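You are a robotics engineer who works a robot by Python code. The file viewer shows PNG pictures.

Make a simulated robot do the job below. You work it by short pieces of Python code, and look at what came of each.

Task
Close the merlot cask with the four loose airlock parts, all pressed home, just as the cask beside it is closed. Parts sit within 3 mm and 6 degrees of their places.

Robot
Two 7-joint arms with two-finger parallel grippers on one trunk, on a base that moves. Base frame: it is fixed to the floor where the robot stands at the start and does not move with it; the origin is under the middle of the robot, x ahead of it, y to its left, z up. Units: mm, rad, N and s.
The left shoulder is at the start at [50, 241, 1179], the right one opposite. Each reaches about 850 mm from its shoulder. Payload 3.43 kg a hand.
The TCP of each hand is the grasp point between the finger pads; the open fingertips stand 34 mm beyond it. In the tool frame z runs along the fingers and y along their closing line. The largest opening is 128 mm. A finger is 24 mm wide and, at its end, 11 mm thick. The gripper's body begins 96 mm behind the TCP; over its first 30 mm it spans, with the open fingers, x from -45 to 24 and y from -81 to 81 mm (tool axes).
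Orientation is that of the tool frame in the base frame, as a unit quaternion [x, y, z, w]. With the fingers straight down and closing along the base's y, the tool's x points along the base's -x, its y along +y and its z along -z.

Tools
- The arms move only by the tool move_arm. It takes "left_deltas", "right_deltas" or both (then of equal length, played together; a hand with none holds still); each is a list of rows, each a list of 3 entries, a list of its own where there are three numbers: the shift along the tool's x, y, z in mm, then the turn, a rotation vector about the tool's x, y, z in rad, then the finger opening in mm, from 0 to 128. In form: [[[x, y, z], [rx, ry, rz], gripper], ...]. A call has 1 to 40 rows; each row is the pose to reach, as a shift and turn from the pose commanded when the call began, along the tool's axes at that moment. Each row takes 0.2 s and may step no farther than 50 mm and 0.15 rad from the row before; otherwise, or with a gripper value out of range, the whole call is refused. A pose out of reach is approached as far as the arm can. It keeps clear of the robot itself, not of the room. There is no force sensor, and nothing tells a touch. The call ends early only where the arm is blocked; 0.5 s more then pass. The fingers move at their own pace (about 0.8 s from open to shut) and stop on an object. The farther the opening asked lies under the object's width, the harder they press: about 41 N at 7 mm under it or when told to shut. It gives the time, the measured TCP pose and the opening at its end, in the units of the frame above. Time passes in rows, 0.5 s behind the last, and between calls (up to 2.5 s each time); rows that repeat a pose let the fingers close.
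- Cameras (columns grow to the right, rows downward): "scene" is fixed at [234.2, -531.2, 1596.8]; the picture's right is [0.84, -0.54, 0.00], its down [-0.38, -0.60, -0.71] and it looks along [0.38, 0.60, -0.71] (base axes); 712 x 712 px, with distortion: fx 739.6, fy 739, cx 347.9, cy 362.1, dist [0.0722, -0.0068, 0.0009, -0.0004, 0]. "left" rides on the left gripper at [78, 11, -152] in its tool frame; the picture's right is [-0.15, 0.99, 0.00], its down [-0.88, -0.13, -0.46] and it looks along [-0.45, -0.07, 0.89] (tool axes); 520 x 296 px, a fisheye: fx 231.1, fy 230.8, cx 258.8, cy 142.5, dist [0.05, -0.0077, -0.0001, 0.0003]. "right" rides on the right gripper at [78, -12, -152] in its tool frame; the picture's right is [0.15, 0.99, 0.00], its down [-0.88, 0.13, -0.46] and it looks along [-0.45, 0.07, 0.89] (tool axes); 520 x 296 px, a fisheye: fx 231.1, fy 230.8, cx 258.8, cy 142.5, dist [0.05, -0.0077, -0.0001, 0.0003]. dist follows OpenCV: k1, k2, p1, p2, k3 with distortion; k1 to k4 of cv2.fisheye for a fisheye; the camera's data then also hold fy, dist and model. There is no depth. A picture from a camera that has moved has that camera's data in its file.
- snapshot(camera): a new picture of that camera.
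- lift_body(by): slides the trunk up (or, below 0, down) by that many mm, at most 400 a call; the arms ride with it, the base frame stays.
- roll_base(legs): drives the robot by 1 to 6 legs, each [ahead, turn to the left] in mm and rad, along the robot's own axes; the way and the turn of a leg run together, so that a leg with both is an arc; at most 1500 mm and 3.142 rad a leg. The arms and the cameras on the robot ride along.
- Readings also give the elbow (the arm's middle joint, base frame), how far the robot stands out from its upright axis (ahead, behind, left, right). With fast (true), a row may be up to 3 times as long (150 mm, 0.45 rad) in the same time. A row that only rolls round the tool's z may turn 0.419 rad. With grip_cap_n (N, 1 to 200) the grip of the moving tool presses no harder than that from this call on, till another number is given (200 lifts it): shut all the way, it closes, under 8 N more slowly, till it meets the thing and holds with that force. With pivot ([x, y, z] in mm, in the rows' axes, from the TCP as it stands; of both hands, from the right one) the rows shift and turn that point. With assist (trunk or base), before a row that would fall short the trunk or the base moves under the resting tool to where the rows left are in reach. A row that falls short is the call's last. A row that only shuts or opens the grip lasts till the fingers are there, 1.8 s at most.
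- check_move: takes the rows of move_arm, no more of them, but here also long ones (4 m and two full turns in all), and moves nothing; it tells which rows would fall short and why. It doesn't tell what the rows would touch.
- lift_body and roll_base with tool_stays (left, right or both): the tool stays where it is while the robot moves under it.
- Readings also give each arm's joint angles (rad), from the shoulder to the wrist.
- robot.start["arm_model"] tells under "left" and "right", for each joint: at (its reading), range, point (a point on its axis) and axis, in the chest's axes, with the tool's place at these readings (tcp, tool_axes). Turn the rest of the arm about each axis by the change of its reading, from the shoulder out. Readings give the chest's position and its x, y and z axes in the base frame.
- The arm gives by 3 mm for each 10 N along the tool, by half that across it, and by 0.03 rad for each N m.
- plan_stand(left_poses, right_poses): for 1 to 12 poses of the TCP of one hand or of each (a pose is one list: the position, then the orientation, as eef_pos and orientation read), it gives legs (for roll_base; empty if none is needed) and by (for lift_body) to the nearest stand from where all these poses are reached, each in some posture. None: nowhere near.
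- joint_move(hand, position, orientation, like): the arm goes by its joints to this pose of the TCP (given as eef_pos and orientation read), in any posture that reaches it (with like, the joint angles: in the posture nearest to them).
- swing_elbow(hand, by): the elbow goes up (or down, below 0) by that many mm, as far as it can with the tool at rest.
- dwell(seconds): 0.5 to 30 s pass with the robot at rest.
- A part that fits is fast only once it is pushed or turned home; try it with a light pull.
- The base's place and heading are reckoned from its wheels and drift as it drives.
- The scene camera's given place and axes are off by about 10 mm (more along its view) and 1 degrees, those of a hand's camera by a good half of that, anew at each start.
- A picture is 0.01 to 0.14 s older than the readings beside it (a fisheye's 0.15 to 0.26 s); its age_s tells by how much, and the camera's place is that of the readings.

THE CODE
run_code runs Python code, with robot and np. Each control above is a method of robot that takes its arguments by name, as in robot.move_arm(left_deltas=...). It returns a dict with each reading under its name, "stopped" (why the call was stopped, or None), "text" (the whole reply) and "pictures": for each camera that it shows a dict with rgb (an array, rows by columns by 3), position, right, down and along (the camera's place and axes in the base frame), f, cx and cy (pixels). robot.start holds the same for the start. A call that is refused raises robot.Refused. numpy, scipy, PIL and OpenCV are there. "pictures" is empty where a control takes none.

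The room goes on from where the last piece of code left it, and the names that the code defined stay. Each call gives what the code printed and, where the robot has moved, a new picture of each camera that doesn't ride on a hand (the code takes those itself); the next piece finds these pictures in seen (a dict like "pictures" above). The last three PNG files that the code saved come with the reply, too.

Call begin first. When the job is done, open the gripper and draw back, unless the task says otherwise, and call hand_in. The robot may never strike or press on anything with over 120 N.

Request:
begin()

```text
The code runs in /workdir/runs/start0.
time: 0.0
left_eef_pos: [425.3, 113.6, 1224.9]
left_orientation: [-0.001, 1.0, -0.001, 0.0]
left_gripper_width: 128.1
left_joint angles: [2.264, 0.433, -1.644, 1.428, 2.175, -1.866, 1.066]
left_elbow: [273.2, 352.3, 1364.6]
right_eef_pos: [261.2, -155.6, 1141.5]
right_orientation: [0.0, 1.0, 0.0, 0.0]
right_gripper_width: 128.4
right_joint angles: [-0.295, 2.449, 1.0, 2.241, -0.623, 1.393, -1.977]
right_elbow: [131.8, -424.4, 1415.6]
trunk travel left (down, up): [-350.0, 51.0]
robot x, y, heading: [3.4, 1.2, -0.001]
stands out: [472.0, 280.0, 417.0, 497.0]
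chest position: [-0.0, -0.8, 1178.8]
chest axes: [[1.0, 0.0, 0.0], [0.0, 1.0, 0.0], [0.0, 0.0, 1.0]]
at 0 s; pictures: scene
```

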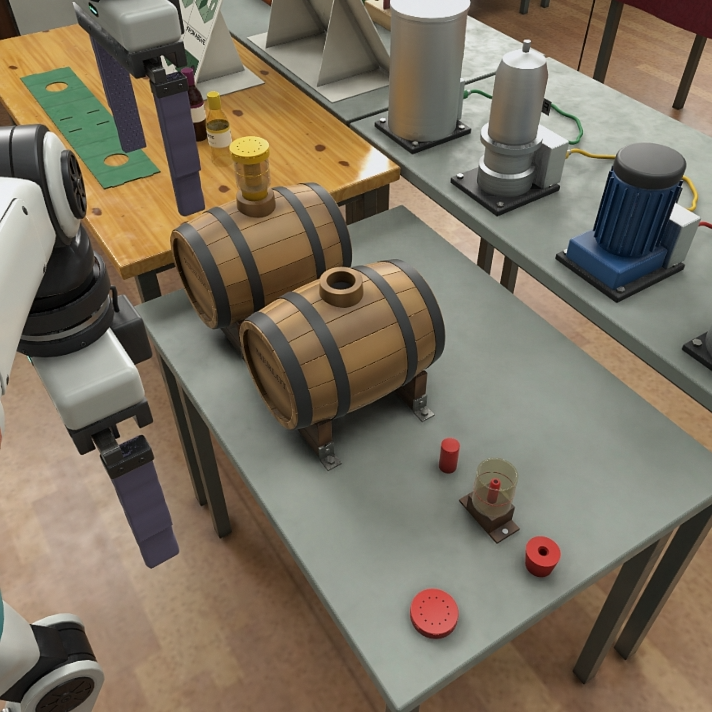

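```python
from PIL import Image
import cv2
print(robot.start.keys())
print(robot.start['text'])
sc=robot.start['pictures']['scene']
print({k:v for k,v in sc.items() if k!='rgb'})
im=Image.fromarray(sc['rgb'])
im.crop((390,410,590,660)).resize((960,1200),Image.LANCZOS).save('a.png')
im.crop((200,110,400,330)).resize((1000,1100),Image.LANCZOS).save('b.png')
L=robot.snapshot(camera='left'); R=robot.snapshot(camera='right')
print(L.keys())
l=L['pictures']['left'];r=R['pictures']['right']
print({k:v for k,v in l.items() if k!='rgb'})
Image.fromarray(np.vstack([l['rgb'],r['rgb']])).resize((1040,1184),Image.LANCZOS).save('c.png')
print(robot.start['arm_model'])
```

```text
dict_keys(['stopped', 'text', 'time', 'left_eef_pos', 'left_orientation', 'left_gripper_width', 'left_joint angles', 'left_elbow', 'right_eef_pos', 'right_orientation', 'right_gripper_width', 'right_joint angles', 'right_elbow', 'trunk travel left (down, up)', 'robot x, y, heading', 'stands out', 'chest position', 'chest axes', 'pictures', 'arm_model'])
time: 0.0
left_eef_pos: [425.3, 113.6, 1224.9]
left_orientation: [-0.001, 1.0, -0.001, 0.0]
left_gripper_width: 128.1
left_joint angles: [2.264, 0.433, -1.644, 1.428, 2.175, -1.866, 1.066]
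left_elbow: [273.2, 352.3, 1364.6]
right_eef_pos: [261.2, -155.6, 1141.5]
right_orientation: [0.0, 1.0, 0.0, 0.0]
right_gripper_width: 128.4
right_joint angles: [-0.295, 2.449, 1.0, 2.241, -0.623, 1.393, -1.977]
right_elbow: [131.8, -424.4, 1415.6]
trunk travel left (down, up): [-350.0, 51.0]
robot x, y, heading: [3.4, 1.2, -0.001]
stands out: [472.0, 280.0, 417.0, 497.0]
chest position: [-0.0, -0.8, 1178.8]
chest axes: [[1.0, 0.0, 0.0], [0.0, 1.0, 0.0], [0.0, 0.0, 1.0]]
{'position': array([ 234.2, -531.2, 1596.8]), 'right': array([ 0.8423, -0.539 ,  0.    ]), 'down': array([-0.3812, -0.5957, -0.707 ]), 'along': array([ 0.3811,  0.5955, -0.7072]), 'f': 739.6, 'cx': 347.9, 'cy': 362.1, 'fy': 739.0, 'dist': array([ 0.0722, -0.0068,  0.0009, -0.0004,  0.    ]), 'model': 'radial', 'age_s': 0.032}
dict_keys(['stopped', 'text', 'taken', 'pictures'])
{'position': array([ 347.9,  122.8, 1377.4]), 'right': array([ 1.446e-01,  9.895e-01, -6.000e-04]), 'down': array([ 0.8802, -0.1284,  0.4568]), 'along': array([ 0.452 , -0.0665, -0.8896]), 'f': 231.1, 'cx': 258.8, 'cy': 142.5, 'fy': 230.8, 'dist': array([ 0.05  , -0.0077, -0.0001,  0.0003]), 'model': 'fisheye', 'age_s': 0.2}
{'left': {'at': [2.26317, 0.43249, -1.64323, 1.42785, 2.17503, -1.86541, 1.06605], 'range': [[-1.15192, 2.96706], [-0.40143, 2.56563], [-2.56563, 2.56563], [0.03491, 2.51327], [-2.86234, 2.86234], [-2.00713, 2.00713], [-3.00197, 3.00197]], 'point': [[50.0, 176.8, 0.0], [50.0, 241.2, 0.0], [115.0, 280.1, 53.9], [274.0, 353.0, 183.9], [331.3, 283.6, 222.7], [426.0, 112.9, 282.2], [426.0, 112.8, 227.2]], 'axis': [[0.0, -1.0, 0.0], [-0.6383, 0.0, 0.7698], [-0.6989, -0.4192, -0.5795], [0.6133, 0.0658, -0.7871], [-0.4639, 0.8366, -0.2915], [-0.8745, -0.485, 0.0], [-0.0006, 0.0011, 1.0]], 'slides': [False, False, False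, False, False, False, False], 'tcp': [426.1, 112.7, 46.2], 'tool_axes': [[-1.0, -0.0016, -0.0006], [-0.0016, 1.0, -0.0011], [0.0006, -0.0011, -1.0]]}, 'right': {'at': [-0.29566, 2.44817, 1.00077, 2.24048, -0.62378, 1.3933, -1.97676], 'range': [[-1.15192, 2.96706], [-0.40143, 2.56563], [-2.56563, 2.56563], [0.03491, 2.51327], [-2.86234, 2.86234], [-2.00713, 2.00713], [-3.00197, 3.00197]], 'point': [[50.0, -176.7, 0.0], [50.0, -241.1, 0.0], [70.8, -300.6, 68.4], [132.9, -426.3, 235.2], [182.1, -341.5, 234.3], [261.4, -157.0, 198.3], [261.3, -157.0, 143.3]], 'axis': [[0.0, -1.0, 0.0], [-0.9566, 0.0, 0.2913], [0.224, -0.6391, 0.7357], [-0.7049, 0.4151, 0.5752], [0.3886, 0.9044, -0.1764], [-0.9188, 0.3948, 0.0002], [-0.0002, 0.0002, -1.0]], 'slides': [False, False, False, False, False, False, False], 'tcp': [261.3, -157.0, -37.7], 'tool_axes': [[-1.0, -0.0002, 0.0002], [-0.0002, 1.0, 0.0002], [-0.0002, 0.0002, -1.0]]}}
at 0 s; pictures: a.png, b.png, c.png
```

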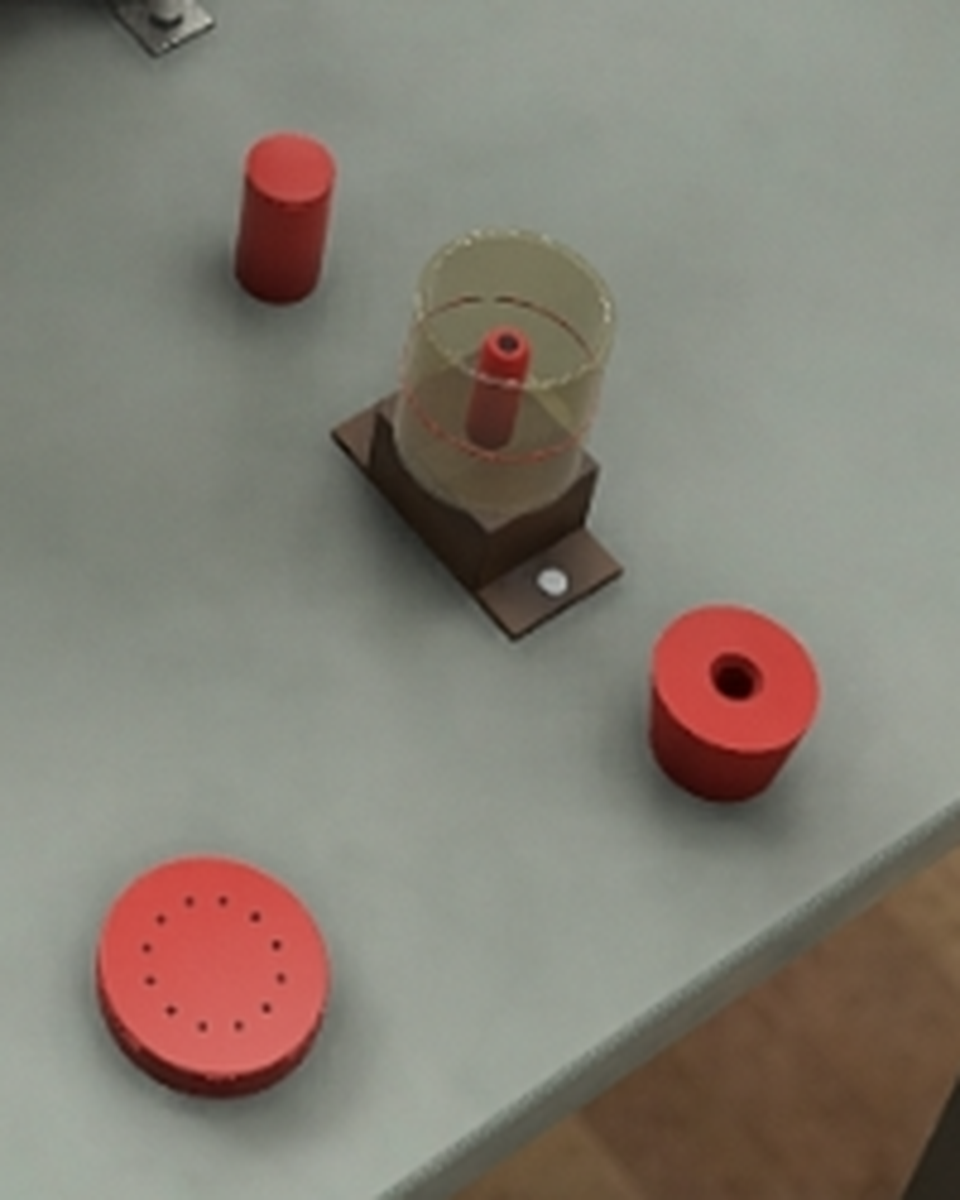

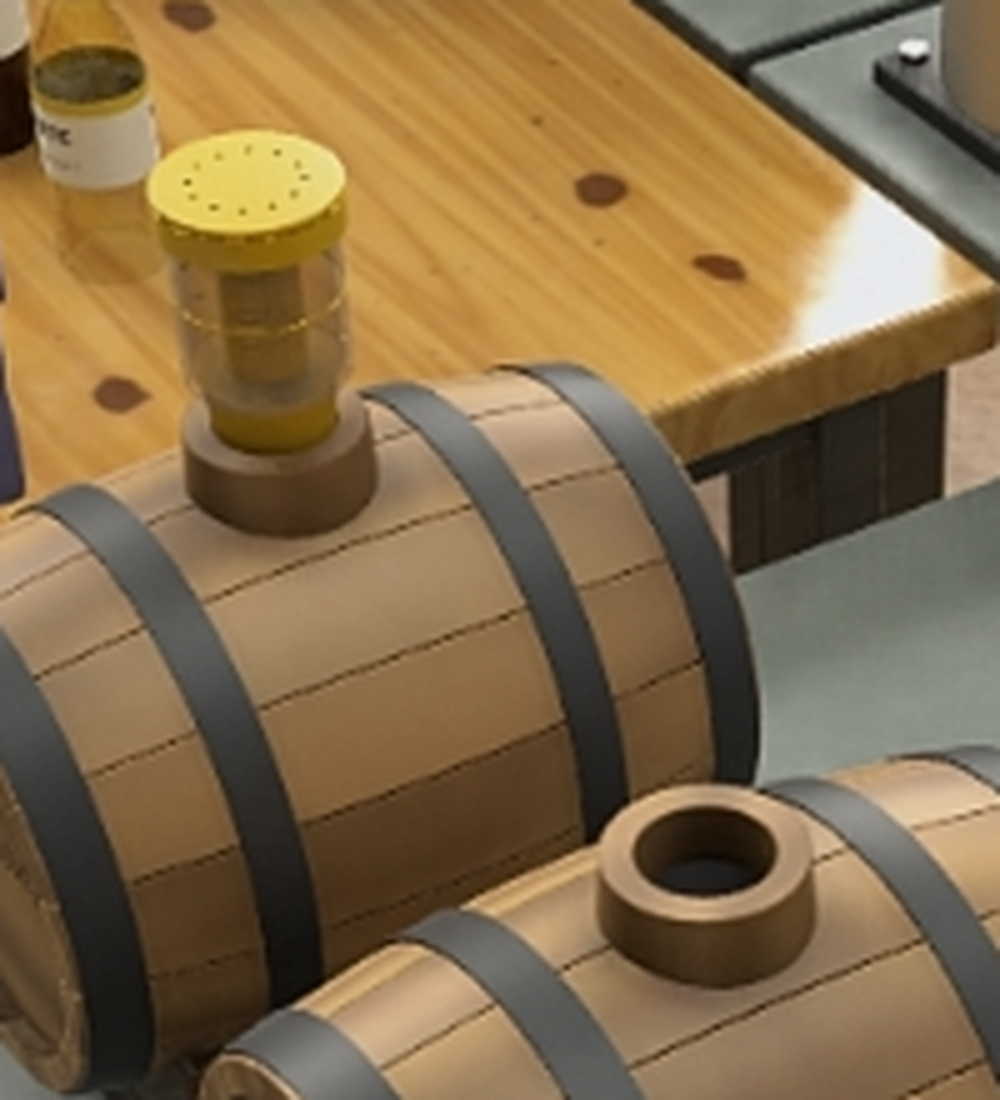

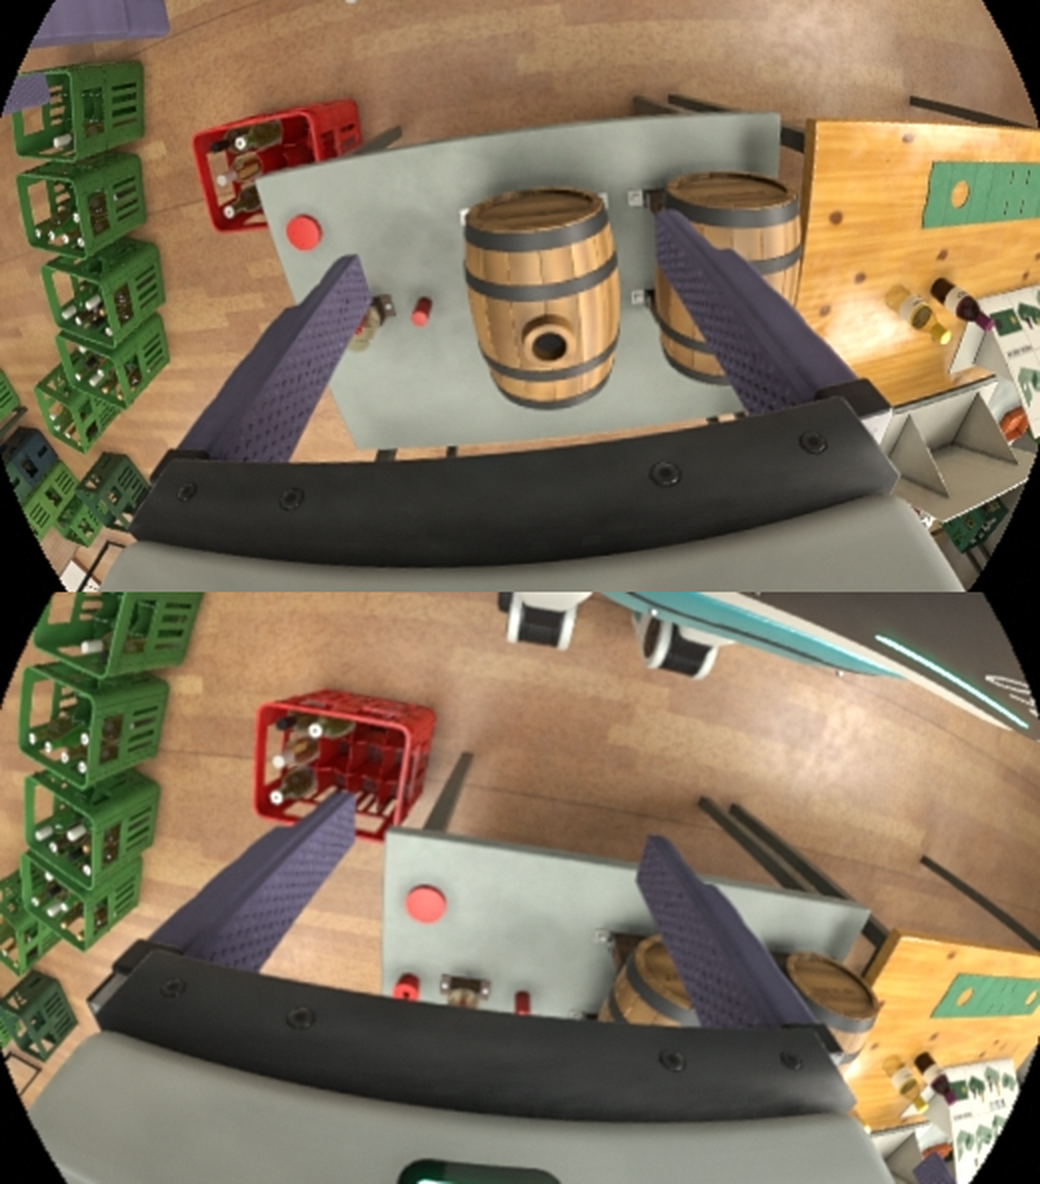

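```python
from scipy.spatial.transform import Rotation as Rot
from scipy.optimize import least_squares
def K(c): return np.array([[c['f'],0,c['cx']],[0,c.get('fy',c['f']),c['cy']],[0,0,1.]])
def RC(c): return np.array([c['right'],c['down'],c['along']]).T
def ray(c,uv):
    p=np.array(uv,float).reshape(-1,1,2)
    if c['model']=='fisheye': n=cv2.fisheye.undistortPoints(p,K(c),np.array(c['dist']))
    else: n=cv2.undistortPoints(p,K(c),np.array(c['dist']))
    n=n.reshape(-1,2); d=np.c_[n,np.ones(len(n))]@RC(c).T
    d/=np.linalg.norm(d,axis=1)[:,None]
    return d[0] if np.ndim(uv)==1 else d
def proj(c,P):
    P=np.array(P,float); one=P.ndim==1
    q=(P.reshape(-1,3)-c['position'])@RC(c)
    D=c['dist']
    if c['model']=='fisheye':
        r=np.hypot(q[:,0],q[:,1]); th=np.arctan2(r,q[:,2])
        td=th*(1+D[0]*th**2+D[1]*th**4+D[2]*th**6+D[3]*th**8)
        x=q[:,0]/np.maximum(r,1e-9)*td; y=q[:,1]/np.maximum(r,1e-9)*td
    else:
        a=q[:,0]/q[:,2]; b=q[:,1]/q[:,2]; r2=a*a+b*b
        k=1+D[0]*r2+D[1]*r2**2+D[4]*r2**3
        x=a*k+2*D[2]*a*b+D[3]*(r2+2*a*a); y=b*k+D[2]*(r2+2*b*b)+2*D[3]*a*b
    uv=np.c_[c['f']*x+c['cx'],c.get('fy',c['f'])*y+c['cy']]
    return uv[0] if one else uv
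def onz(c,uv,z):
    d=ray(c,uv); p=np.array(c['position'])
    if d.ndim==1: return p+d*(z-p[2])/d[2]
    return p+d*((z-p[2])/d[:,2])[:,None]
def tri(obs):
    A=np.zeros((3,3));b=np.zeros(3)
    for c,uv in obs:
        d=ray(c,uv);M=np.eye(3)-np.outer(d,d);A+=M;b+=M@c['position']
    P=np.linalg.solve(A,b)
    return P,[np.round(proj(c,P)-uv,1) for c,uv in obs]
np.set_printoptions(precision=2,suppress=True,linewidth=150)
print('hole',tri([(sc,(341.4,277.5)),(l,(274,173))]))
print('lid',tri([(sc,(434.5,611)),(l,(151.5,116)),(r,(212.5,156))]))
print('cap',tri([(sc,(450,444.5)),(l,(209.5,160))]))
print('corner',tri([(sc,(400,709)),(l,(128,89.5)),(r,(193,118))]))
print('bung',tri([(sc,(543,550.5)),(r,(203,201))]))
for n,uv in dict(cup=(497,474),ref=(249.5,146.5)).items():
    print(n,[onz(sc,uv,z) for z in (800,850,1000,1100)])
Image.fromarray(r['rgb']).crop((280,140,460,230)).resize((1260,630),Image.LANCZOS).save('a.png')
im.crop((160,220,340,440)).resize((900,1100),Image.LANCZOS).save('b.png')
```

```text
hole (array([630.59, 114.37, 986.92]), [array([-4.3,  4.7]), array([0.6, 3.9])])
lid (array([ 532.61, -240.1 ,  750.42]), [array([-7. , 13.5]), array([-0.4,  1.5]), array([2.3, 4.6])])
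cap (array([684.77, -73.81, 803.23]), [array([-4. ,  3.7]), array([0.3, 2.5])])
corner (array([ 435.8, -302.3,  735. ]), [array([-9.7, 15.3]), array([-0.5,  1. ]), array([2.2, 5.8])])
bung (array([ 685.43, -260.18,  776.48]), [array([-3.8, 13.1]), array([1.9, 5. ])])
cup [array([ 716.66, -141.89,  800.  ]), array([ 686.39, -166.32,  850.  ]), array([ 595.56, -239.61, 1000.  ]), array([ 535.01, -288.47, 1100.  ])]
ref [array([837.54, 800.36, 800.  ]), array([799.68, 716.81, 850.  ]), array([ 686.1 ,  466.14, 1000.  ]), array([ 610.38,  299.02, 1100.  ])]
at 0 s; pictures: a.png, b.png
```

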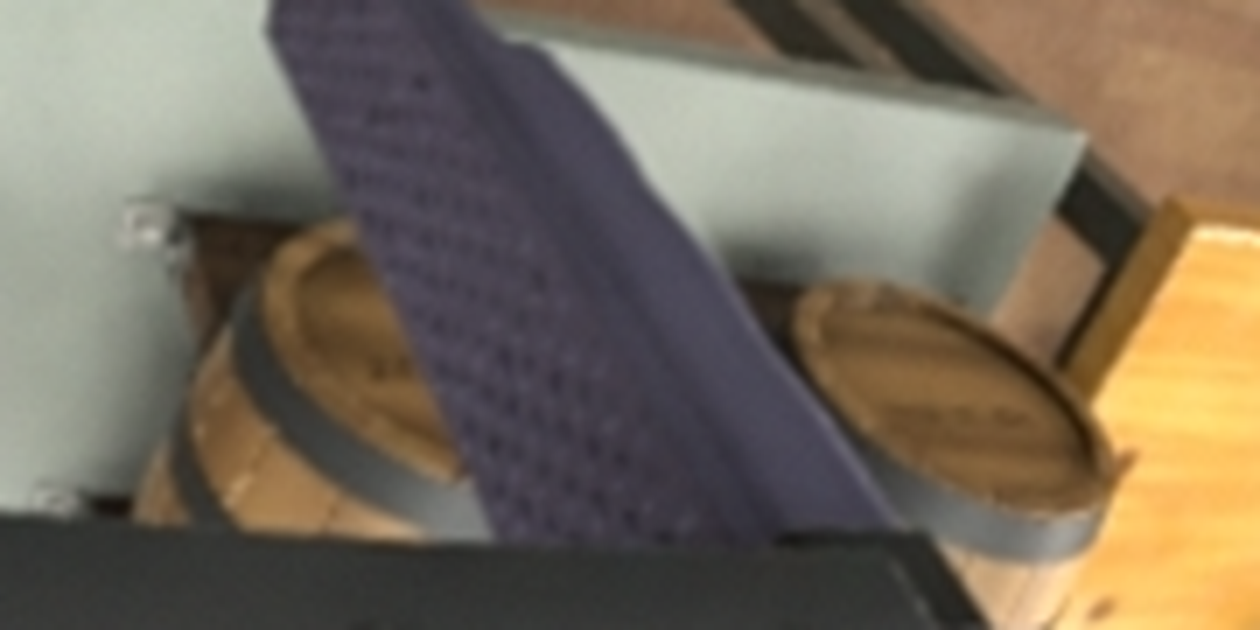

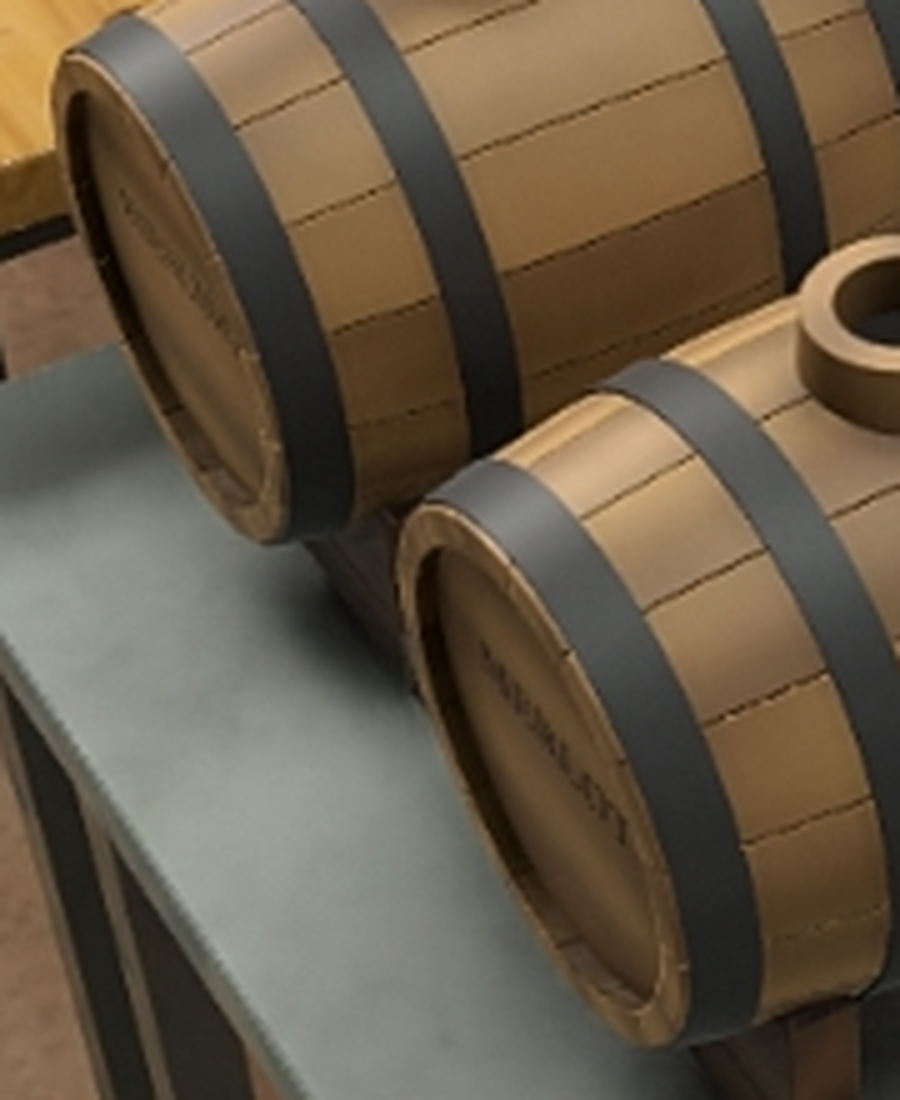

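```python
import pickle, time
S={'last':robot.start}
def pose(h,res=None):
    res=res or S['last']
    return np.array(res[h+'_eef_pos'],float), Rot.from_quat(res[h+'_orientation'])
DOWN=Rot.from_quat([0,1,0,0])
def yawR(deg): return Rot.from_euler('z',deg,degrees=True)*DOWN
G={'left':128.,'right':128.}
def mkrows(h,p,R,grip,step=40,astep=0.12,frm=None):
    p0,R0=frm or pose(h)
    d=R0.inv().apply(np.array(p,float)-p0); rv=(R0.inv()*R).as_rotvec()
    n=max(1,int(np.ceil(max(np.linalg.norm(d)/step,np.linalg.norm(rv)/astep))))
    return [[(d*k/n).tolist(),(rv*k/n).tolist(),float(grip)] for k in range(1,n+1)]
def rep(h):
    p,R=pose(h); res=S['last']
    print(h,'t',res['time'],'pos',p,'rot err to down(deg)',np.degrees((R*DOWN.inv()).as_rotvec()),'w',res[h+'_gripper_width'],'stopped',res['stopped'])
def go(h,p=None,R=None,grip=None,step=40,astep=0.12,hold=0,quiet=False,**kw):
    p0,R0=pose(h)
    p=p0 if p is None else p; R=R0 if R is None else R
    if grip is not None: G[h]=grip
    rows=mkrows(h,p,R,G[h],step,astep); rows+= [rows[-1]]*hold
    res=robot.move_arm(**{h+'_deltas':rows},**kw); S['last']=res
    if not quiet or res['stopped']: rep(h)
    return res
def chk(h,p,R):
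    res=robot.check_move(**{h+'_deltas':mkrows(h,p,R,G[h])}); print(res['text']); return res
V={}
def snap(h,name=None):
    c=robot.snapshot(camera=h)['pictures'][h]
    c=dict(c)
    if h!='scene':
        c['tp'],c['tR']=pose(h)
    c['cam']=h
    if name: V[name]=c
    return c
def show(c,fn,box=None,s=2):
    im=Image.fromarray(c['rgb'] if isinstance(c,dict) else c)
    if box: im=im.crop(box)
    im.resize((int(im.width*s),int(im.height*s)),Image.BICUBIC).save(fn)
chk('right',[560,-200,1000],DOWN)
res=go('right',[450,-200,1100],DOWN)
print(res['text'])
show(snap('right','r0'),'a.png')
res=go('right',[600,-190,950],DOWN)
print(res['text'])
show(snap('right','r1'),'b.png')
```

```text
right hand would fall short: row 9 (row 9: joint 1, 2 at its end (1 is at the shoulder); short by 38.0 mm and 0.0 rad; another posture of the arm reaches the last pose; with assist the robot looks for a place from which the rows are in reach)
right t 1.5 pos [ 451.1 -199.5 1099.5] rot err to down(deg) [0.   0.34 0.  ] w 128.4 stopped None
time: 1.5
left_eef_pos: [425.1, 113.8, 1225.0]
left_orientation: [-0.001, 1.0, -0.001, 0.001]
left_gripper_width: 128.1
left_joint angles: [2.264, 0.433, -1.644, 1.429, 2.175, -1.864, 1.066]
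left_elbow: [273.2, 352.3, 1364.6]
right_eef_pos: [451.1, -199.5, 1099.5]
right_orientation: [0.0, 1.0, 0.0, -0.003]
right_gripper_width: 128.4
right_joint angles: [-0.799, 2.498, 1.014, 1.693, -0.981, 1.485, -2.295]
right_elbow: [241.9, -414.0, 1349.6]
right joints allow a turn about the tool's z of: [5.236, -0.698]
trunk travel left (down, up): [-350.0, 51.0]
robot x, y, heading: [3.4, 1.2, -0.001]
stands out: [501.0, 280.0, 417.0, 487.0]
chest position: [-0.2, -0.6, 1179.0]
chest axes: [[1.0, 0.0, 0.0003], [0.0, 1.0, -0.0002], [-0.0003, 0.0002, 1.0]]
right t 2.8 pos [ 526.3 -197.4 1024.3] rot err to down(deg) [ 0.11 -0.23  0.11] w 128.4 stopped None
time: 2.8
left_eef_pos: [425.3, 113.5, 1224.7]
left_orientation: [-0.001, 1.0, 0.0, 0.0]
left_gripper_width: 128.1
left_joint angles: [2.26, 0.435, -1.644, 1.435, 2.173, -1.861, 1.068]
left_elbow: [273.4, 353.6, 1366.4]
right_eef_pos: [526.3, -197.4, 1024.3]
right_orientation: [-0.001, 1.0, 0.001, 0.002]
right_gripper_width: 128.4
right_joint angles: [-1.154, 2.564, 1.176, 1.445, -1.208, 1.463, -2.363]
right_elbow: [299.7, -398.4, 1281.9]
right hand out of reach, approached as far as the arm can: row 4 (row 4: joint 1, 2 at its end (1 is at the shoulder); short by 33.0 mm and 0.0 rad)
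right joints allow a turn about the tool's z of: [5.236, -0.524]
trunk travel left (down, up): [-350.0, 51.0]
robot x, y, heading: [3.4, 1.2, -0.001]
stands out: [574.0, 280.0, 417.0, 468.0]
chest position: [-0.4, 0.7, 1180.6]
chest axes: [[1.0, 0.0, -0.0001], [0.0, 1.0, 0.0001], [0.0001, -0.0001, 1.0]]
at 3 s; pictures: scene, a.png, b.png
```

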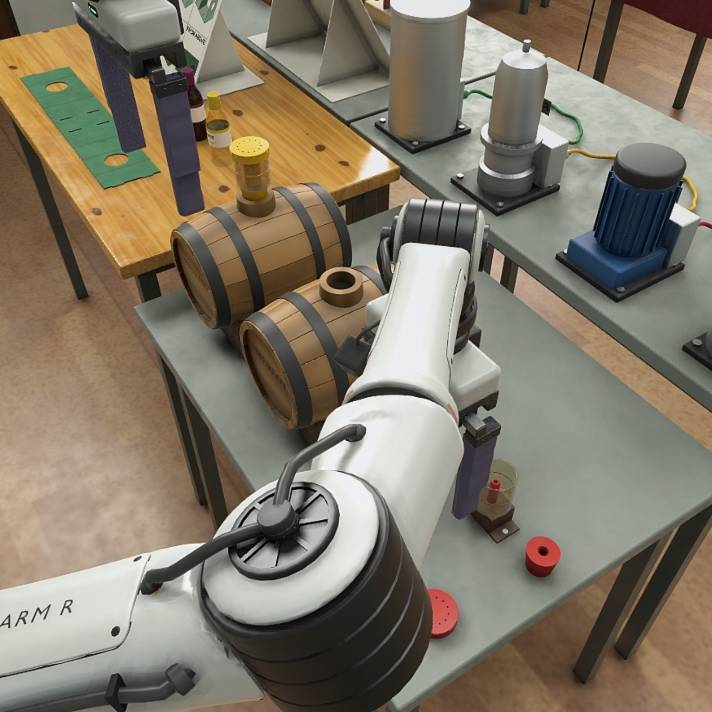

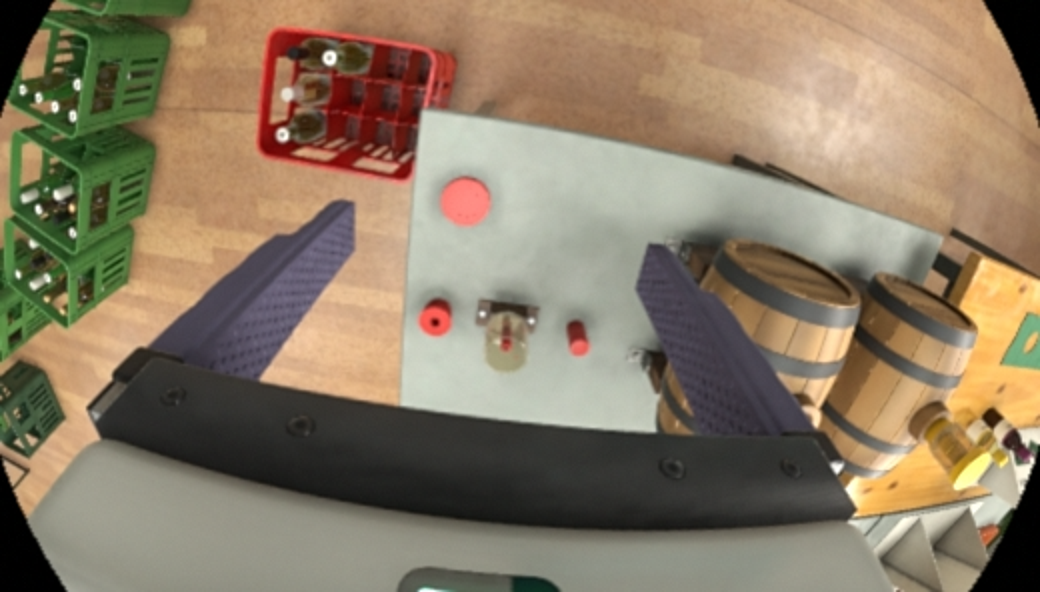

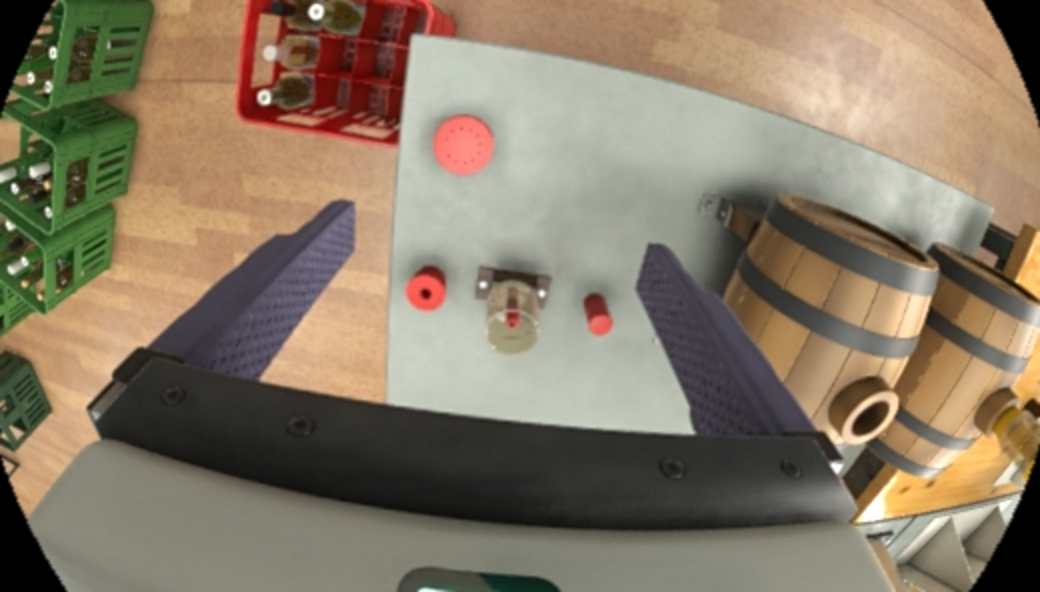

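```python
AM=robot.start['arm_model']
def fk(h,q,chest=None):
    m=AM[h]; R=np.eye(3); t=np.zeros(3); pts=[]
    for i in range(7):
        a=np.array(m['axis'][i]); a=a/np.linalg.norm(a); p=np.array(m['point'][i])
        pts.append(R@p+t)
        Ri=Rot.from_rotvec(a*(q[i]-m['at'][i])).as_matrix()
        t=R@(p-Ri@p)+t; R=R@Ri
    ch=np.array(S['last']['chest position']) if chest is None else np.array(chest)
    return R@np.array(m['tcp'])+t+ch, Rot.from_matrix(R@np.array(m['tool_axes']).T), np.array(pts)+ch
def ik(h,p,R,q0,chest=None,w=2.0):
    rg=np.array(AM[h]['range']); q0=np.clip(q0,rg[:,0]+0.02,rg[:,1]-0.02)
    def f(q):
        P,RR,_=fk(h,q,chest)
        return np.r_[P-p,300*(RR*R.inv()).as_rotvec(),w*(q-q0)]
    s=least_squares(f,q0,bounds=(rg[:,0]+0.01,rg[:,1]-0.01))
    return s.x,np.linalg.norm(s.fun[:6]),np.minimum(s.x-rg[:,0],rg[:,1]-s.x).min()
q=np.array(S['last']['right_joint angles']); print(fk('right',q)[0])
qa=q.copy(); qa[0]+=np.pi; qa[1]=np.pi-qa[1]; qa[2]-=np.pi
print(qa,fk('right',qa)[0])
for yaw in (0,30,60):
  print('yaw',yaw)
  for p in [(526,-197,1024),(533,-240,775),(685,-260,790),(690,-165,820),(685,-74,790),(630,114,1020),(630,114,1160)]:
    qq,e,mg=ik('right',np.array(p),yawR(yaw),qa)
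    print(p,qq,round(e,1),round(mg,2),fk('right',qq)[2][3])
```

```text
[ 526.37 -197.22 1022.75]
[ 1.99  0.58 -1.97  1.45 -1.21  1.46 -2.36] [ 526.45 -197.13 1022.71]
yaw 0
(526, -197, 1024) [ 1.99  0.58 -1.96  1.44 -1.2   1.47 -2.36] 0.0 0.54 [ 299.66 -393.46 1283.25]
(533, -240, 775) [ 1.54  0.56 -2.12  1.29 -1.42  1.03 -2.45] 0.0 0.45 [ 321.32 -389.9  1162.98]
(685, -260, 790) [ 1.33  0.17 -1.64  0.29 -1.56  1.25 -2.99] 36.3 0.01 [ 349.73 -271.87 1106.94]
(690, -165, 820) [ 1.4  -0.05 -1.96  0.13 -1.22  1.28 -2.96] 36.1 0.04 [ 352.19 -205.01 1119.91]
(685, -74, 790) [ 1.35 -0.19 -1.97  0.13 -1.26  1.21 -2.82] 50.7 0.1 [ 341.46 -164.15 1106.44]
(630, 114, 1020) [ 1.7  -0.39 -1.58  0.29 -1.49  1.55 -2.45] 59.1 0.01 [ 326.04 -103.56 1217.36]
(630, 114, 1160) [ 1.94 -0.39 -1.58  0.24 -1.35  1.7  -2.48] 81.9 0.01 [ 309.61 -103.56 1281.42]
yaw 30
(526, -197, 1024) [ 1.96  0.58 -1.92  1.44 -1.23  1.49 -2.88] 0.0 0.12 [ 300.98 -395.71 1276.43]
(533, -240, 775) [ 1.53  0.56 -2.1   1.29 -1.44  1.04 -2.97] 0.0 0.03 [ 320.47 -391.15 1160.58]
(685, -260, 790) [ 1.45  0.38 -1.92  0.89 -1.57  1.09 -2.99] 83.1 0.01 [ 341.   -339.12 1137.73]
(690, -165, 820) [ 1.45  0.2  -1.81  0.76 -1.57  1.2  -2.99] 68.8 0.01 [ 354.18 -284.24 1138.12]
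(685, -74, 790) [ 1.38 -0.01 -1.8   0.56 -1.57  1.18 -2.99] 66.9 0.01 [ 352.68 -217.46 1116.49]
(630, 114, 1020) [ 1.7  -0.39 -1.58  0.29 -1.49  1.55 -2.98] 59.1 0.01 [ 326.04 -103.56 1217.37]
(630, 114, 1160) [ 1.94 -0.39 -1.54  0.25 -1.39  1.7  -2.99] 81.9 0.01 [ 309.85 -103.57 1280.82]
yaw 60
(526, -197, 1024) [ 1.66  0.64 -1.46  1.7  -1.57  1.73 -2.99] 69.1 0.01 [ 308.17 -410.51 1207.09]
(533, -240, 775) [ 1.78  0.45 -2.51  1.59 -1.57  0.71 -2.99] 63.2 0.01 [ 330.81 -365.51 1222.62]
(685, -260, 790) [ 1.72  0.33 -2.52  1.27 -1.57  0.64 -2.99] 141.6 0.01 [ 345.87 -329.84 1207.46]
(690, -165, 820) [ 1.66  0.25 -2.26  1.2  -1.57  0.88 -2.99] 132.4 0.01 [ 353.53 -302.79 1195.84]
(685, -74, 790) [ 1.55  0.09 -2.16  1.03 -1.57  0.93 -2.99] 123.3 0.01 [ 359.5  -251.48 1162.32]
(630, 114, 1020) [ 1.71 -0.18 -1.59  0.85 -1.57  1.48 -2.99] 103.9 0.01 [ 347.78 -164.02 1222.48]
(630, 114, 1160) [ 1.87 -0.18 -1.38  0.81 -1.57  1.68 -2.99] 125.3 0.01 [ 336.45 -165.19 1273.09]
at 3 s; pictures: none, as the robot has not moved
```

```python
for n,uv,z in [('wheel1',(270,25),50),('wheel2',(340,40),50),('basefront',(400,25),200),('basefront',(515,70),200),('leg R foot',(233,82),0),('leg L foot',(351,104),0),('leg L2 foot',(367,108),0),('crate',(217,60),280),('crate',(150,53),280),('crate',(130,110),280)]:
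    print(n,onz(r,uv,z))
print(robot.plan_stand(right_poses=[[685,-260,790,0,1,0,0],[533,-240,775,0,1,0,0],[630,114,1160,0,1,0,0],[630,114,1020,0,1,0,0],[685,-74,790,0,1,0,0]]))
def ikb(h,p,R,q0,bx,by,th,cz):
    Rb=Rot.from_euler('z',th)
    return ik(h,Rb.inv().apply(np.array(p)-[bx,by,0]),Rb.inv()*R,q0,chest=[0,0,cz])
for (bx,by,th,cz) in [(130,20,0.26,1179),(150,25,0.3,1179),(130,20,0.26,1130)]:
  print(bx,by,th,cz)
  for p in [(533,-240,775),(685,-260,790),(690,-165,820),(685,-74,790),(630,114,1020),(630,114,1200)]:
    qq,e,mg=ikb('right',p,yawR(0),qa,bx,by,th,cz)
    print(p,qq,round(e,1),round(mg,2))
```

```text
wheel1 [ 137.84 -117.04   50.  ]
wheel2 [141.63 263.19  50.  ]
basefront [-13.07 509.41 200.  ]
basefront [-102.09 1625.82  200.  ]
leg R foot [ 478.77 -271.5     0.  ]
leg L foot [494.41 446.52   0.  ]
leg L2 foot [499.03 562.22   0.  ]
crate [ 325.53 -329.99  280.  ]
crate [ 319.12 -644.59  280.  ]
crate [ 609.65 -761.2   280.  ]
{'stopped': None, 'text': 'legs: [[0.0, 0.588], [270.4, 0.0], [0.0, -0.588]]\nby: 0.0', 'legs': [[0.0, 0.588], [270.4, 0.0], [0.0, -0.588]], 'by': 0.0, 'pictures': {}}
130 20 0.26 1179
(533, -240, 775) [ 1.66  1.3  -2.29  2.09 -1.9   1.02 -2.01] 0.0 0.28
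(685, -260, 790) [ 1.66  1.03 -2.21  1.5  -1.47  1.01 -2.46] 0.0 0.35
(690, -165, 820) [ 1.7   0.85 -2.17  1.53 -1.45  1.08 -2.25] 0.0 0.4
(685, -74, 790) [ 1.61  0.6  -2.14  1.43 -1.45  1.03 -2.09] 0.0 0.43
(630, 114, 1020) [ 1.97  0.19 -1.93  1.32 -1.12  1.42 -1.86] 0.0 0.59
(630, 114, 1200) [ 2.2   0.08 -1.82  0.93 -0.96  1.8  -2.03] 0.0 0.21
150 25 0.3 1179
(533, -240, 775) [ 1.65  1.44 -2.31  2.18 -1.98  1.04 -1.99] 0.0 0.26
(685, -260, 790) [ 1.7   1.16 -2.25  1.63 -1.54  1.01 -2.41] 0.0 0.32
(690, -165, 820) [ 1.73  0.97 -2.2   1.67 -1.52  1.07 -2.18] 0.0 0.37
(685, -74, 790) [ 1.63  0.71 -2.16  1.58 -1.52  1.02 -2.  ] 0.0 0.4
(630, 114, 1020) [ 2.01  0.28 -1.94  1.47 -1.12  1.39 -1.77] 0.0 0.62
(630, 114, 1200) [ 2.25  0.18 -1.83  1.12 -0.93  1.76 -1.93] 0.0 0.25
130 20 0.26 1130
(533, -240, 775) [ 1.77  1.39 -2.23  2.18 -1.82  1.17 -2.06] 0.0 0.33
(685, -260, 790) [ 1.78  1.09 -2.19  1.57 -1.46  1.13 -2.46] 0.0 0.37
(690, -165, 820) [ 1.8   0.88 -2.14  1.58 -1.42  1.18 -2.25] 0.0 0.42
(685, -74, 790) [ 1.71  0.64 -2.12  1.5  -1.41  1.12 -2.09] 0.0 0.45
(630, 114, 1020) [ 2.04  0.18 -1.9   1.26 -1.06  1.51 -1.89] 0.0 0.5
(630, 114, 1200) [ 2.24 -0.02 -1.79  0.7  -0.95  1.93 -2.12] 0.1 0.07
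at 3 s; pictures: scene
```

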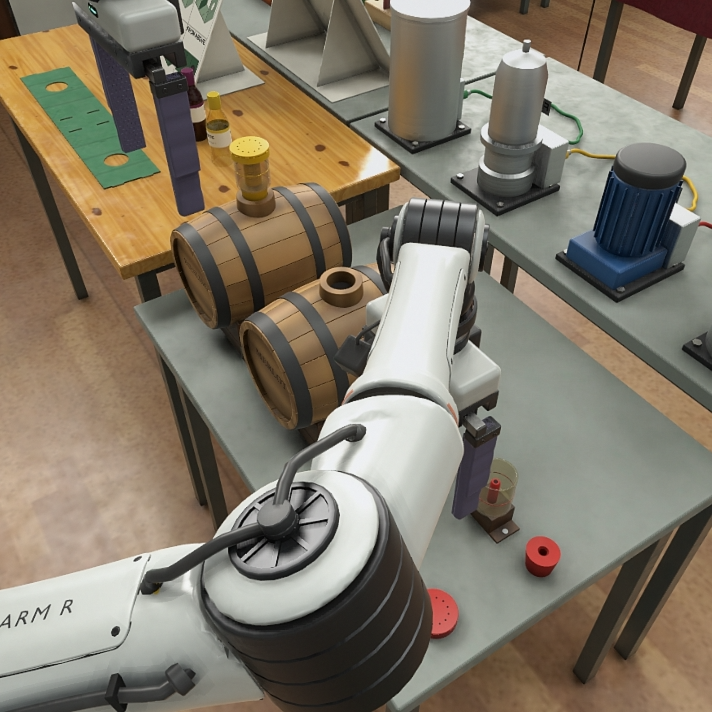

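```python
go('right',[420,-230,1150],DOWN)
q=np.array(S['last']['right_joint angles']); qa=q.copy(); qa[0]+=np.pi; qa[1]=np.pi-qa[1]; qa[2]-=np.pi
print(q,qa)
try:
    res=robot.joint_move(hand='right',position=[420,-230,1150],orientation=[0,1,0,0],like=qa.tolist()); S['last']=res
    print(res['text'])
except robot.Refused as e: print('refused',e)
```

```text
right t 4.3 pos [ 419.2 -232.7 1149.2] rot err to down(deg) [ 0.23 -0.23  0.11] w 128.4 stopped None
[-0.79  2.34  1.21  1.75 -1.02  1.7  -2.26] [ 2.35  0.8  -1.94  1.75 -1.02  1.7  -2.26]
refused it found no way there; nothing moved
at 4 s; pictures: scene
```

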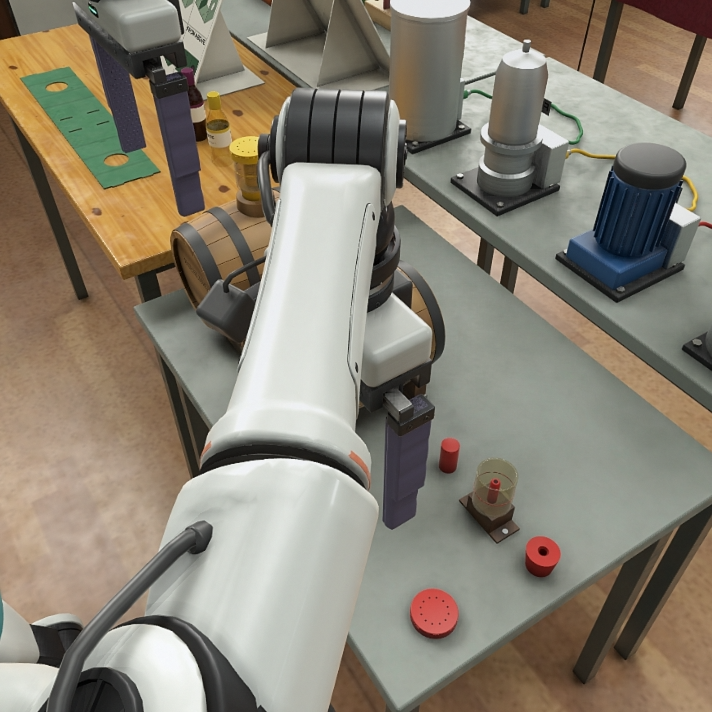

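```python
q=np.array(S['last']['right_joint angles'])
for p in [(300,-400,1050),(280,-450,1050),(300,-450,1000),(250,-350,1050),(250,-400,1100),(330,-480,1050)]:
    qq=q.copy()
    for k in np.linspace(0,1,8)[1:]:
        qq,e,mg=ik('right',pose('right')[0]*(1-k)+k*np.array(p),DOWN,qq)
    qb=qq.copy(); qb[0]+=np.pi; qb[1]=np.pi-qb[1]; qb[2]-=np.pi
    qb,e2,m2=ik('right',np.array(p),DOWN,np.array([1.7,1.3,-2.0,2,-1.5,1.2,-2.]))
    path=np.array([fk('right',qq*(1-k)+qb*k)[0] for k in np.linspace(0,1,21)])
    print(p,qq,round(e,1),qb,round(e2,1),'dev',np.linalg.norm(path-p,axis=1).max().round(),'sink',(p[2]-path[:,2].min()).round())
```

```text
(300, -400, 1050) [-0.71  1.55  1.12  2.19 -1.34  1.91 -2.5 ] 0.0 [ 2.04  1.59 -1.64  2.19 -1.34  1.9  -2.5 ] 0.0 dev 5.0 sink 0.0
(280, -450, 1050) [-0.95  1.41  1.4   2.14 -1.4   2.   -2.69] 0.0 [ 2.    1.73 -1.56  2.14 -1.39  1.97 -2.7 ] 0.0 dev 42.0 sink 2.0
(300, -450, 1000) [-0.8   1.4   1.08  2.13 -1.53  1.87 -2.72] 0.0 [ 1.91  1.72 -1.67  2.13 -1.49  1.79 -2.72] 0.0 dev 42.0 sink 1.0
(250, -350, 1050) [-0.67  1.52  1.17  2.43 -1.21  1.92 -2.27] 0.0 [ 2.08  1.62 -1.59  2.43 -1.2   1.9  -2.27] 0.0 dev 8.0 sink 0.0
(250, -400, 1100) [ 0.73  1.99 -0.3   2.25 -1.03  1.72 -2.64] 0.1 [ 1.26  1.71 -0.66  2.25 -1.13  2.   -2.48] 0.2 dev 5.0 sink 3.0
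(330, -480, 1050) [-0.73  1.53  1.11  1.92 -1.47  1.94 -2.81] 0.0 [ 2.02  1.61 -1.65  1.92 -1.46  1.92 -2.81] 0.0 dev 12.0 sink 0.0
at 4 s; pictures: none, as the robot has not moved
```

```python
go('right',[300,-400,1050],DOWN)
print(S['last']['right_joint angles'])
try:
    res=robot.joint_move(hand='right',position=[330,-380,1050],orientation=[0,1,0,0],like=[2.04,1.45,-1.75,2.15,-1.34,1.8,-2.5]); S['last']=res
    print(res['text'])
except robot.Refused as e: print('refused',e)
```

```text
right t 5.9 pos [ 299.7 -399.1 1050.1] rot err to down(deg) [ 0.   -0.23 -0.34] w 128.4 stopped None
[-0.67, 1.536, 1.079, 2.197, -1.346, 1.911, -2.498]
time: 11.4
left_eef_pos: [425.6, 113.6, 1224.4]
left_orientation: [-0.001, 1.0, -0.001, 0.0]
left_gripper_width: 128.1
left_joint angles: [2.262, 0.433, -1.642, 1.429, 2.175, -1.866, 1.066]
left_elbow: [274.7, 352.0, 1359.9]
right_eef_pos: [330.1, -380.2, 1048.7]
right_orientation: [-0.001, 1.0, 0.0, -0.002]
right_gripper_width: 128.4
right_joint angles: [-1.18, 1.667, 1.543, 2.131, -1.339, 1.855, -2.452]
right_elbow: [95.1, -547.0, 1197.0]
trunk travel left (down, up): [-350.0, 51.0]
robot x, y, heading: [3.4, 1.2, -0.001]
stands out: [473.0, 280.0, 417.0, 610.0]
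chest position: [0.9, -0.3, 1179.9]
chest axes: [[1.0, 0.0, -0.0001], [0.0, 1.0, 0.0001], [0.0001, -0.0001, 1.0]]
at 11 s; pictures: scene
```

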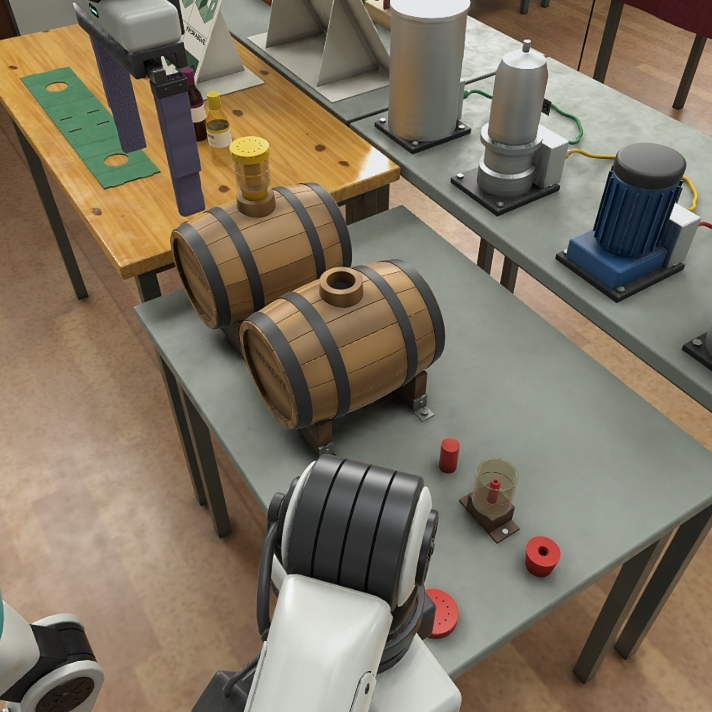

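```python
q=np.array(S['last']['right_joint angles'])
for p in [(450,-280,1050),(500,-250,1050),(540,-220,1000)]:
    qb,e2,m2=ik('right',np.array(p),DOWN,np.array([2.0,1.0,-2.0,1.7,-1.3,1.5,-2.4]))
    path=np.array([fk('right',q*(1-k)+qb*k)[0] for k in np.linspace(0,1,11)])
    print(p,qb,e2); print(path.round().T)
p=(540,-220,1000)
try:
    res=robot.joint_move(hand='right',position=list(p),orientation=[0,1,0,0],like=qb.tolist()); S['last']=res
    print(res['text'])
except robot.Refused as e: print('refused',e)
```

```text
(450, -280, 1050) [ 2.11  0.94 -1.94  1.78 -1.25  1.58 -2.35] 0.0029054248639461882
[[ 330.  326.  326.  333.  348.  367.  386.  402.  417.  433.  450.]
 [-381. -399. -404. -394. -369. -334. -295. -263. -245. -249. -280.]
 [1051. 1045. 1032. 1017. 1004.  997.  998. 1004. 1013. 1026. 1050.]]
(500, -250, 1050) [ 2.04  0.75 -1.92  1.56 -1.23  1.56 -2.4 ] 0.007832093712413068
[[ 330.  327.  328.  338.  358.  383.  408.  430.  449.  472.  500.]
 [-381. -404. -412. -401. -371. -327. -278. -235. -211. -214. -250.]
 [1051. 1042. 1026. 1005.  988.  980.  981.  988.  999. 1016. 1050.]]
(540, -220, 1000) [ 1.91  0.61 -1.93  1.4  -1.27  1.46 -2.42] 0.014877098280132346
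[[ 330.  328.  330.  342.  365.  394.  422.  446.  469.  499.  540.]
 [-381. -409. -419. -407. -372. -320. -261. -209. -178. -180. -220.]
 [1051. 1038. 1014.  986.  960.  945.  940.  943.  950.  964. 1000.]]
time: 17.7
left_eef_pos: [425.2, 113.4, 1225.1]
left_orientation: [-0.001, 1.0, -0.001, 0.001]
left_gripper_width: 128.1
left_joint angles: [2.265, 0.429, -1.641, 1.421, 2.176, -1.871, 1.065]
left_elbow: [274.0, 353.0, 1360.8]
right_eef_pos: [539.6, -220.7, 999.5]
right_orientation: [0.0, 1.0, 0.002, 0.001]
right_gripper_width: 128.4
right_joint angles: [1.894, 0.614, -1.892, 1.393, -1.29, 1.491, -2.419]
right_elbow: [305.1, -403.5, 1253.1]
trunk travel left (down, up): [-350.0, 51.0]
robot x, y, heading: [3.4, 1.2, -0.001]
stands out: [588.0, 280.0, 416.0, 476.0]
chest position: [0.1, -1.2, 1176.2]
chest axes: [[1.0, 0.0, 0.0001], [0.0, 1.0, 0.0001], [-0.0001, -0.0001, 1.0]]
at 18 s; pictures: scene
```

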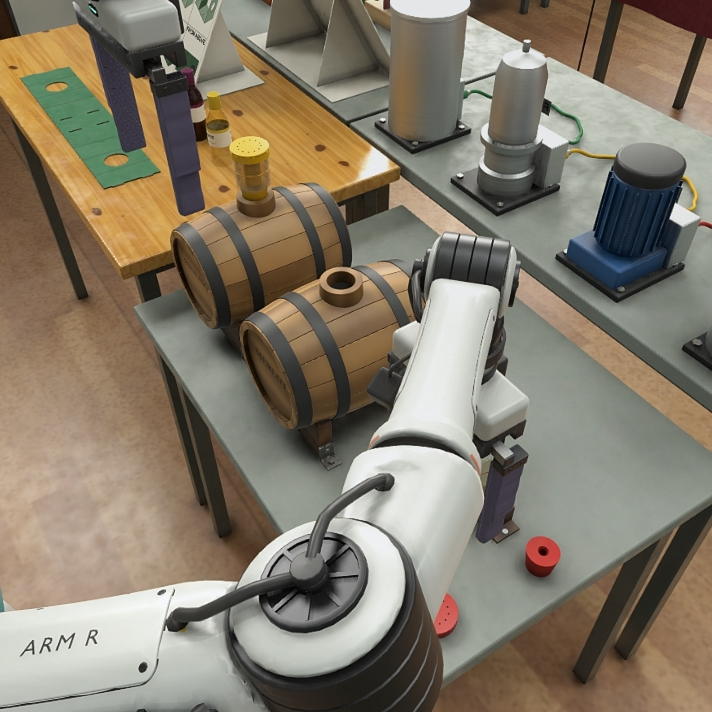

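```python
go('right',[450,-280,1100],DOWN)
res=robot.roll_base(legs=[[140,0.28]]); S['last']=res
print(res['text'])
show(snap('right','r2'),'a.png'); show(snap('left','l2'),'b.png')
```

```text
right t 19.0 pos [ 449.9 -279.6 1099.8] rot err to down(deg) [-0.11 -0.23  0.11] w 128.4 stopped None
time: 20.8
left_eef_pos: [518.8, 243.2, 1225.4]
left_orientation: [-0.138, 0.99, -0.001, 0.001]
left_gripper_width: 128.1
left_joint angles: [2.26, 0.435, -1.642, 1.431, 2.173, -1.864, 1.068]
left_elbow: [308.9, 431.1, 1361.8]
right_eef_pos: [647.5, -128.6, 1100.2]
right_orientation: [-0.138, 0.99, -0.002, 0.001]
right_gripper_width: 128.4
right_joint angles: [2.135, 0.911, -1.827, 1.707, -1.21, 1.723, -2.365]
right_elbow: [485.9, -373.8, 1285.0]
trunk travel left (down, up): [-351.0, 50.0]
robot x, y, heading: [139.2, 18.0, 0.275]
stands out: [498.0, 280.0, 417.0, 542.0]
chest position: [140.3, 19.7, 1179.8]
chest axes: [[0.9624, 0.2715, 0.0003], [-0.2715, 0.9624, 0.0], [-0.0003, -0.0001, 1.0]]
at 21 s; pictures: scene, a.png, b.png
```

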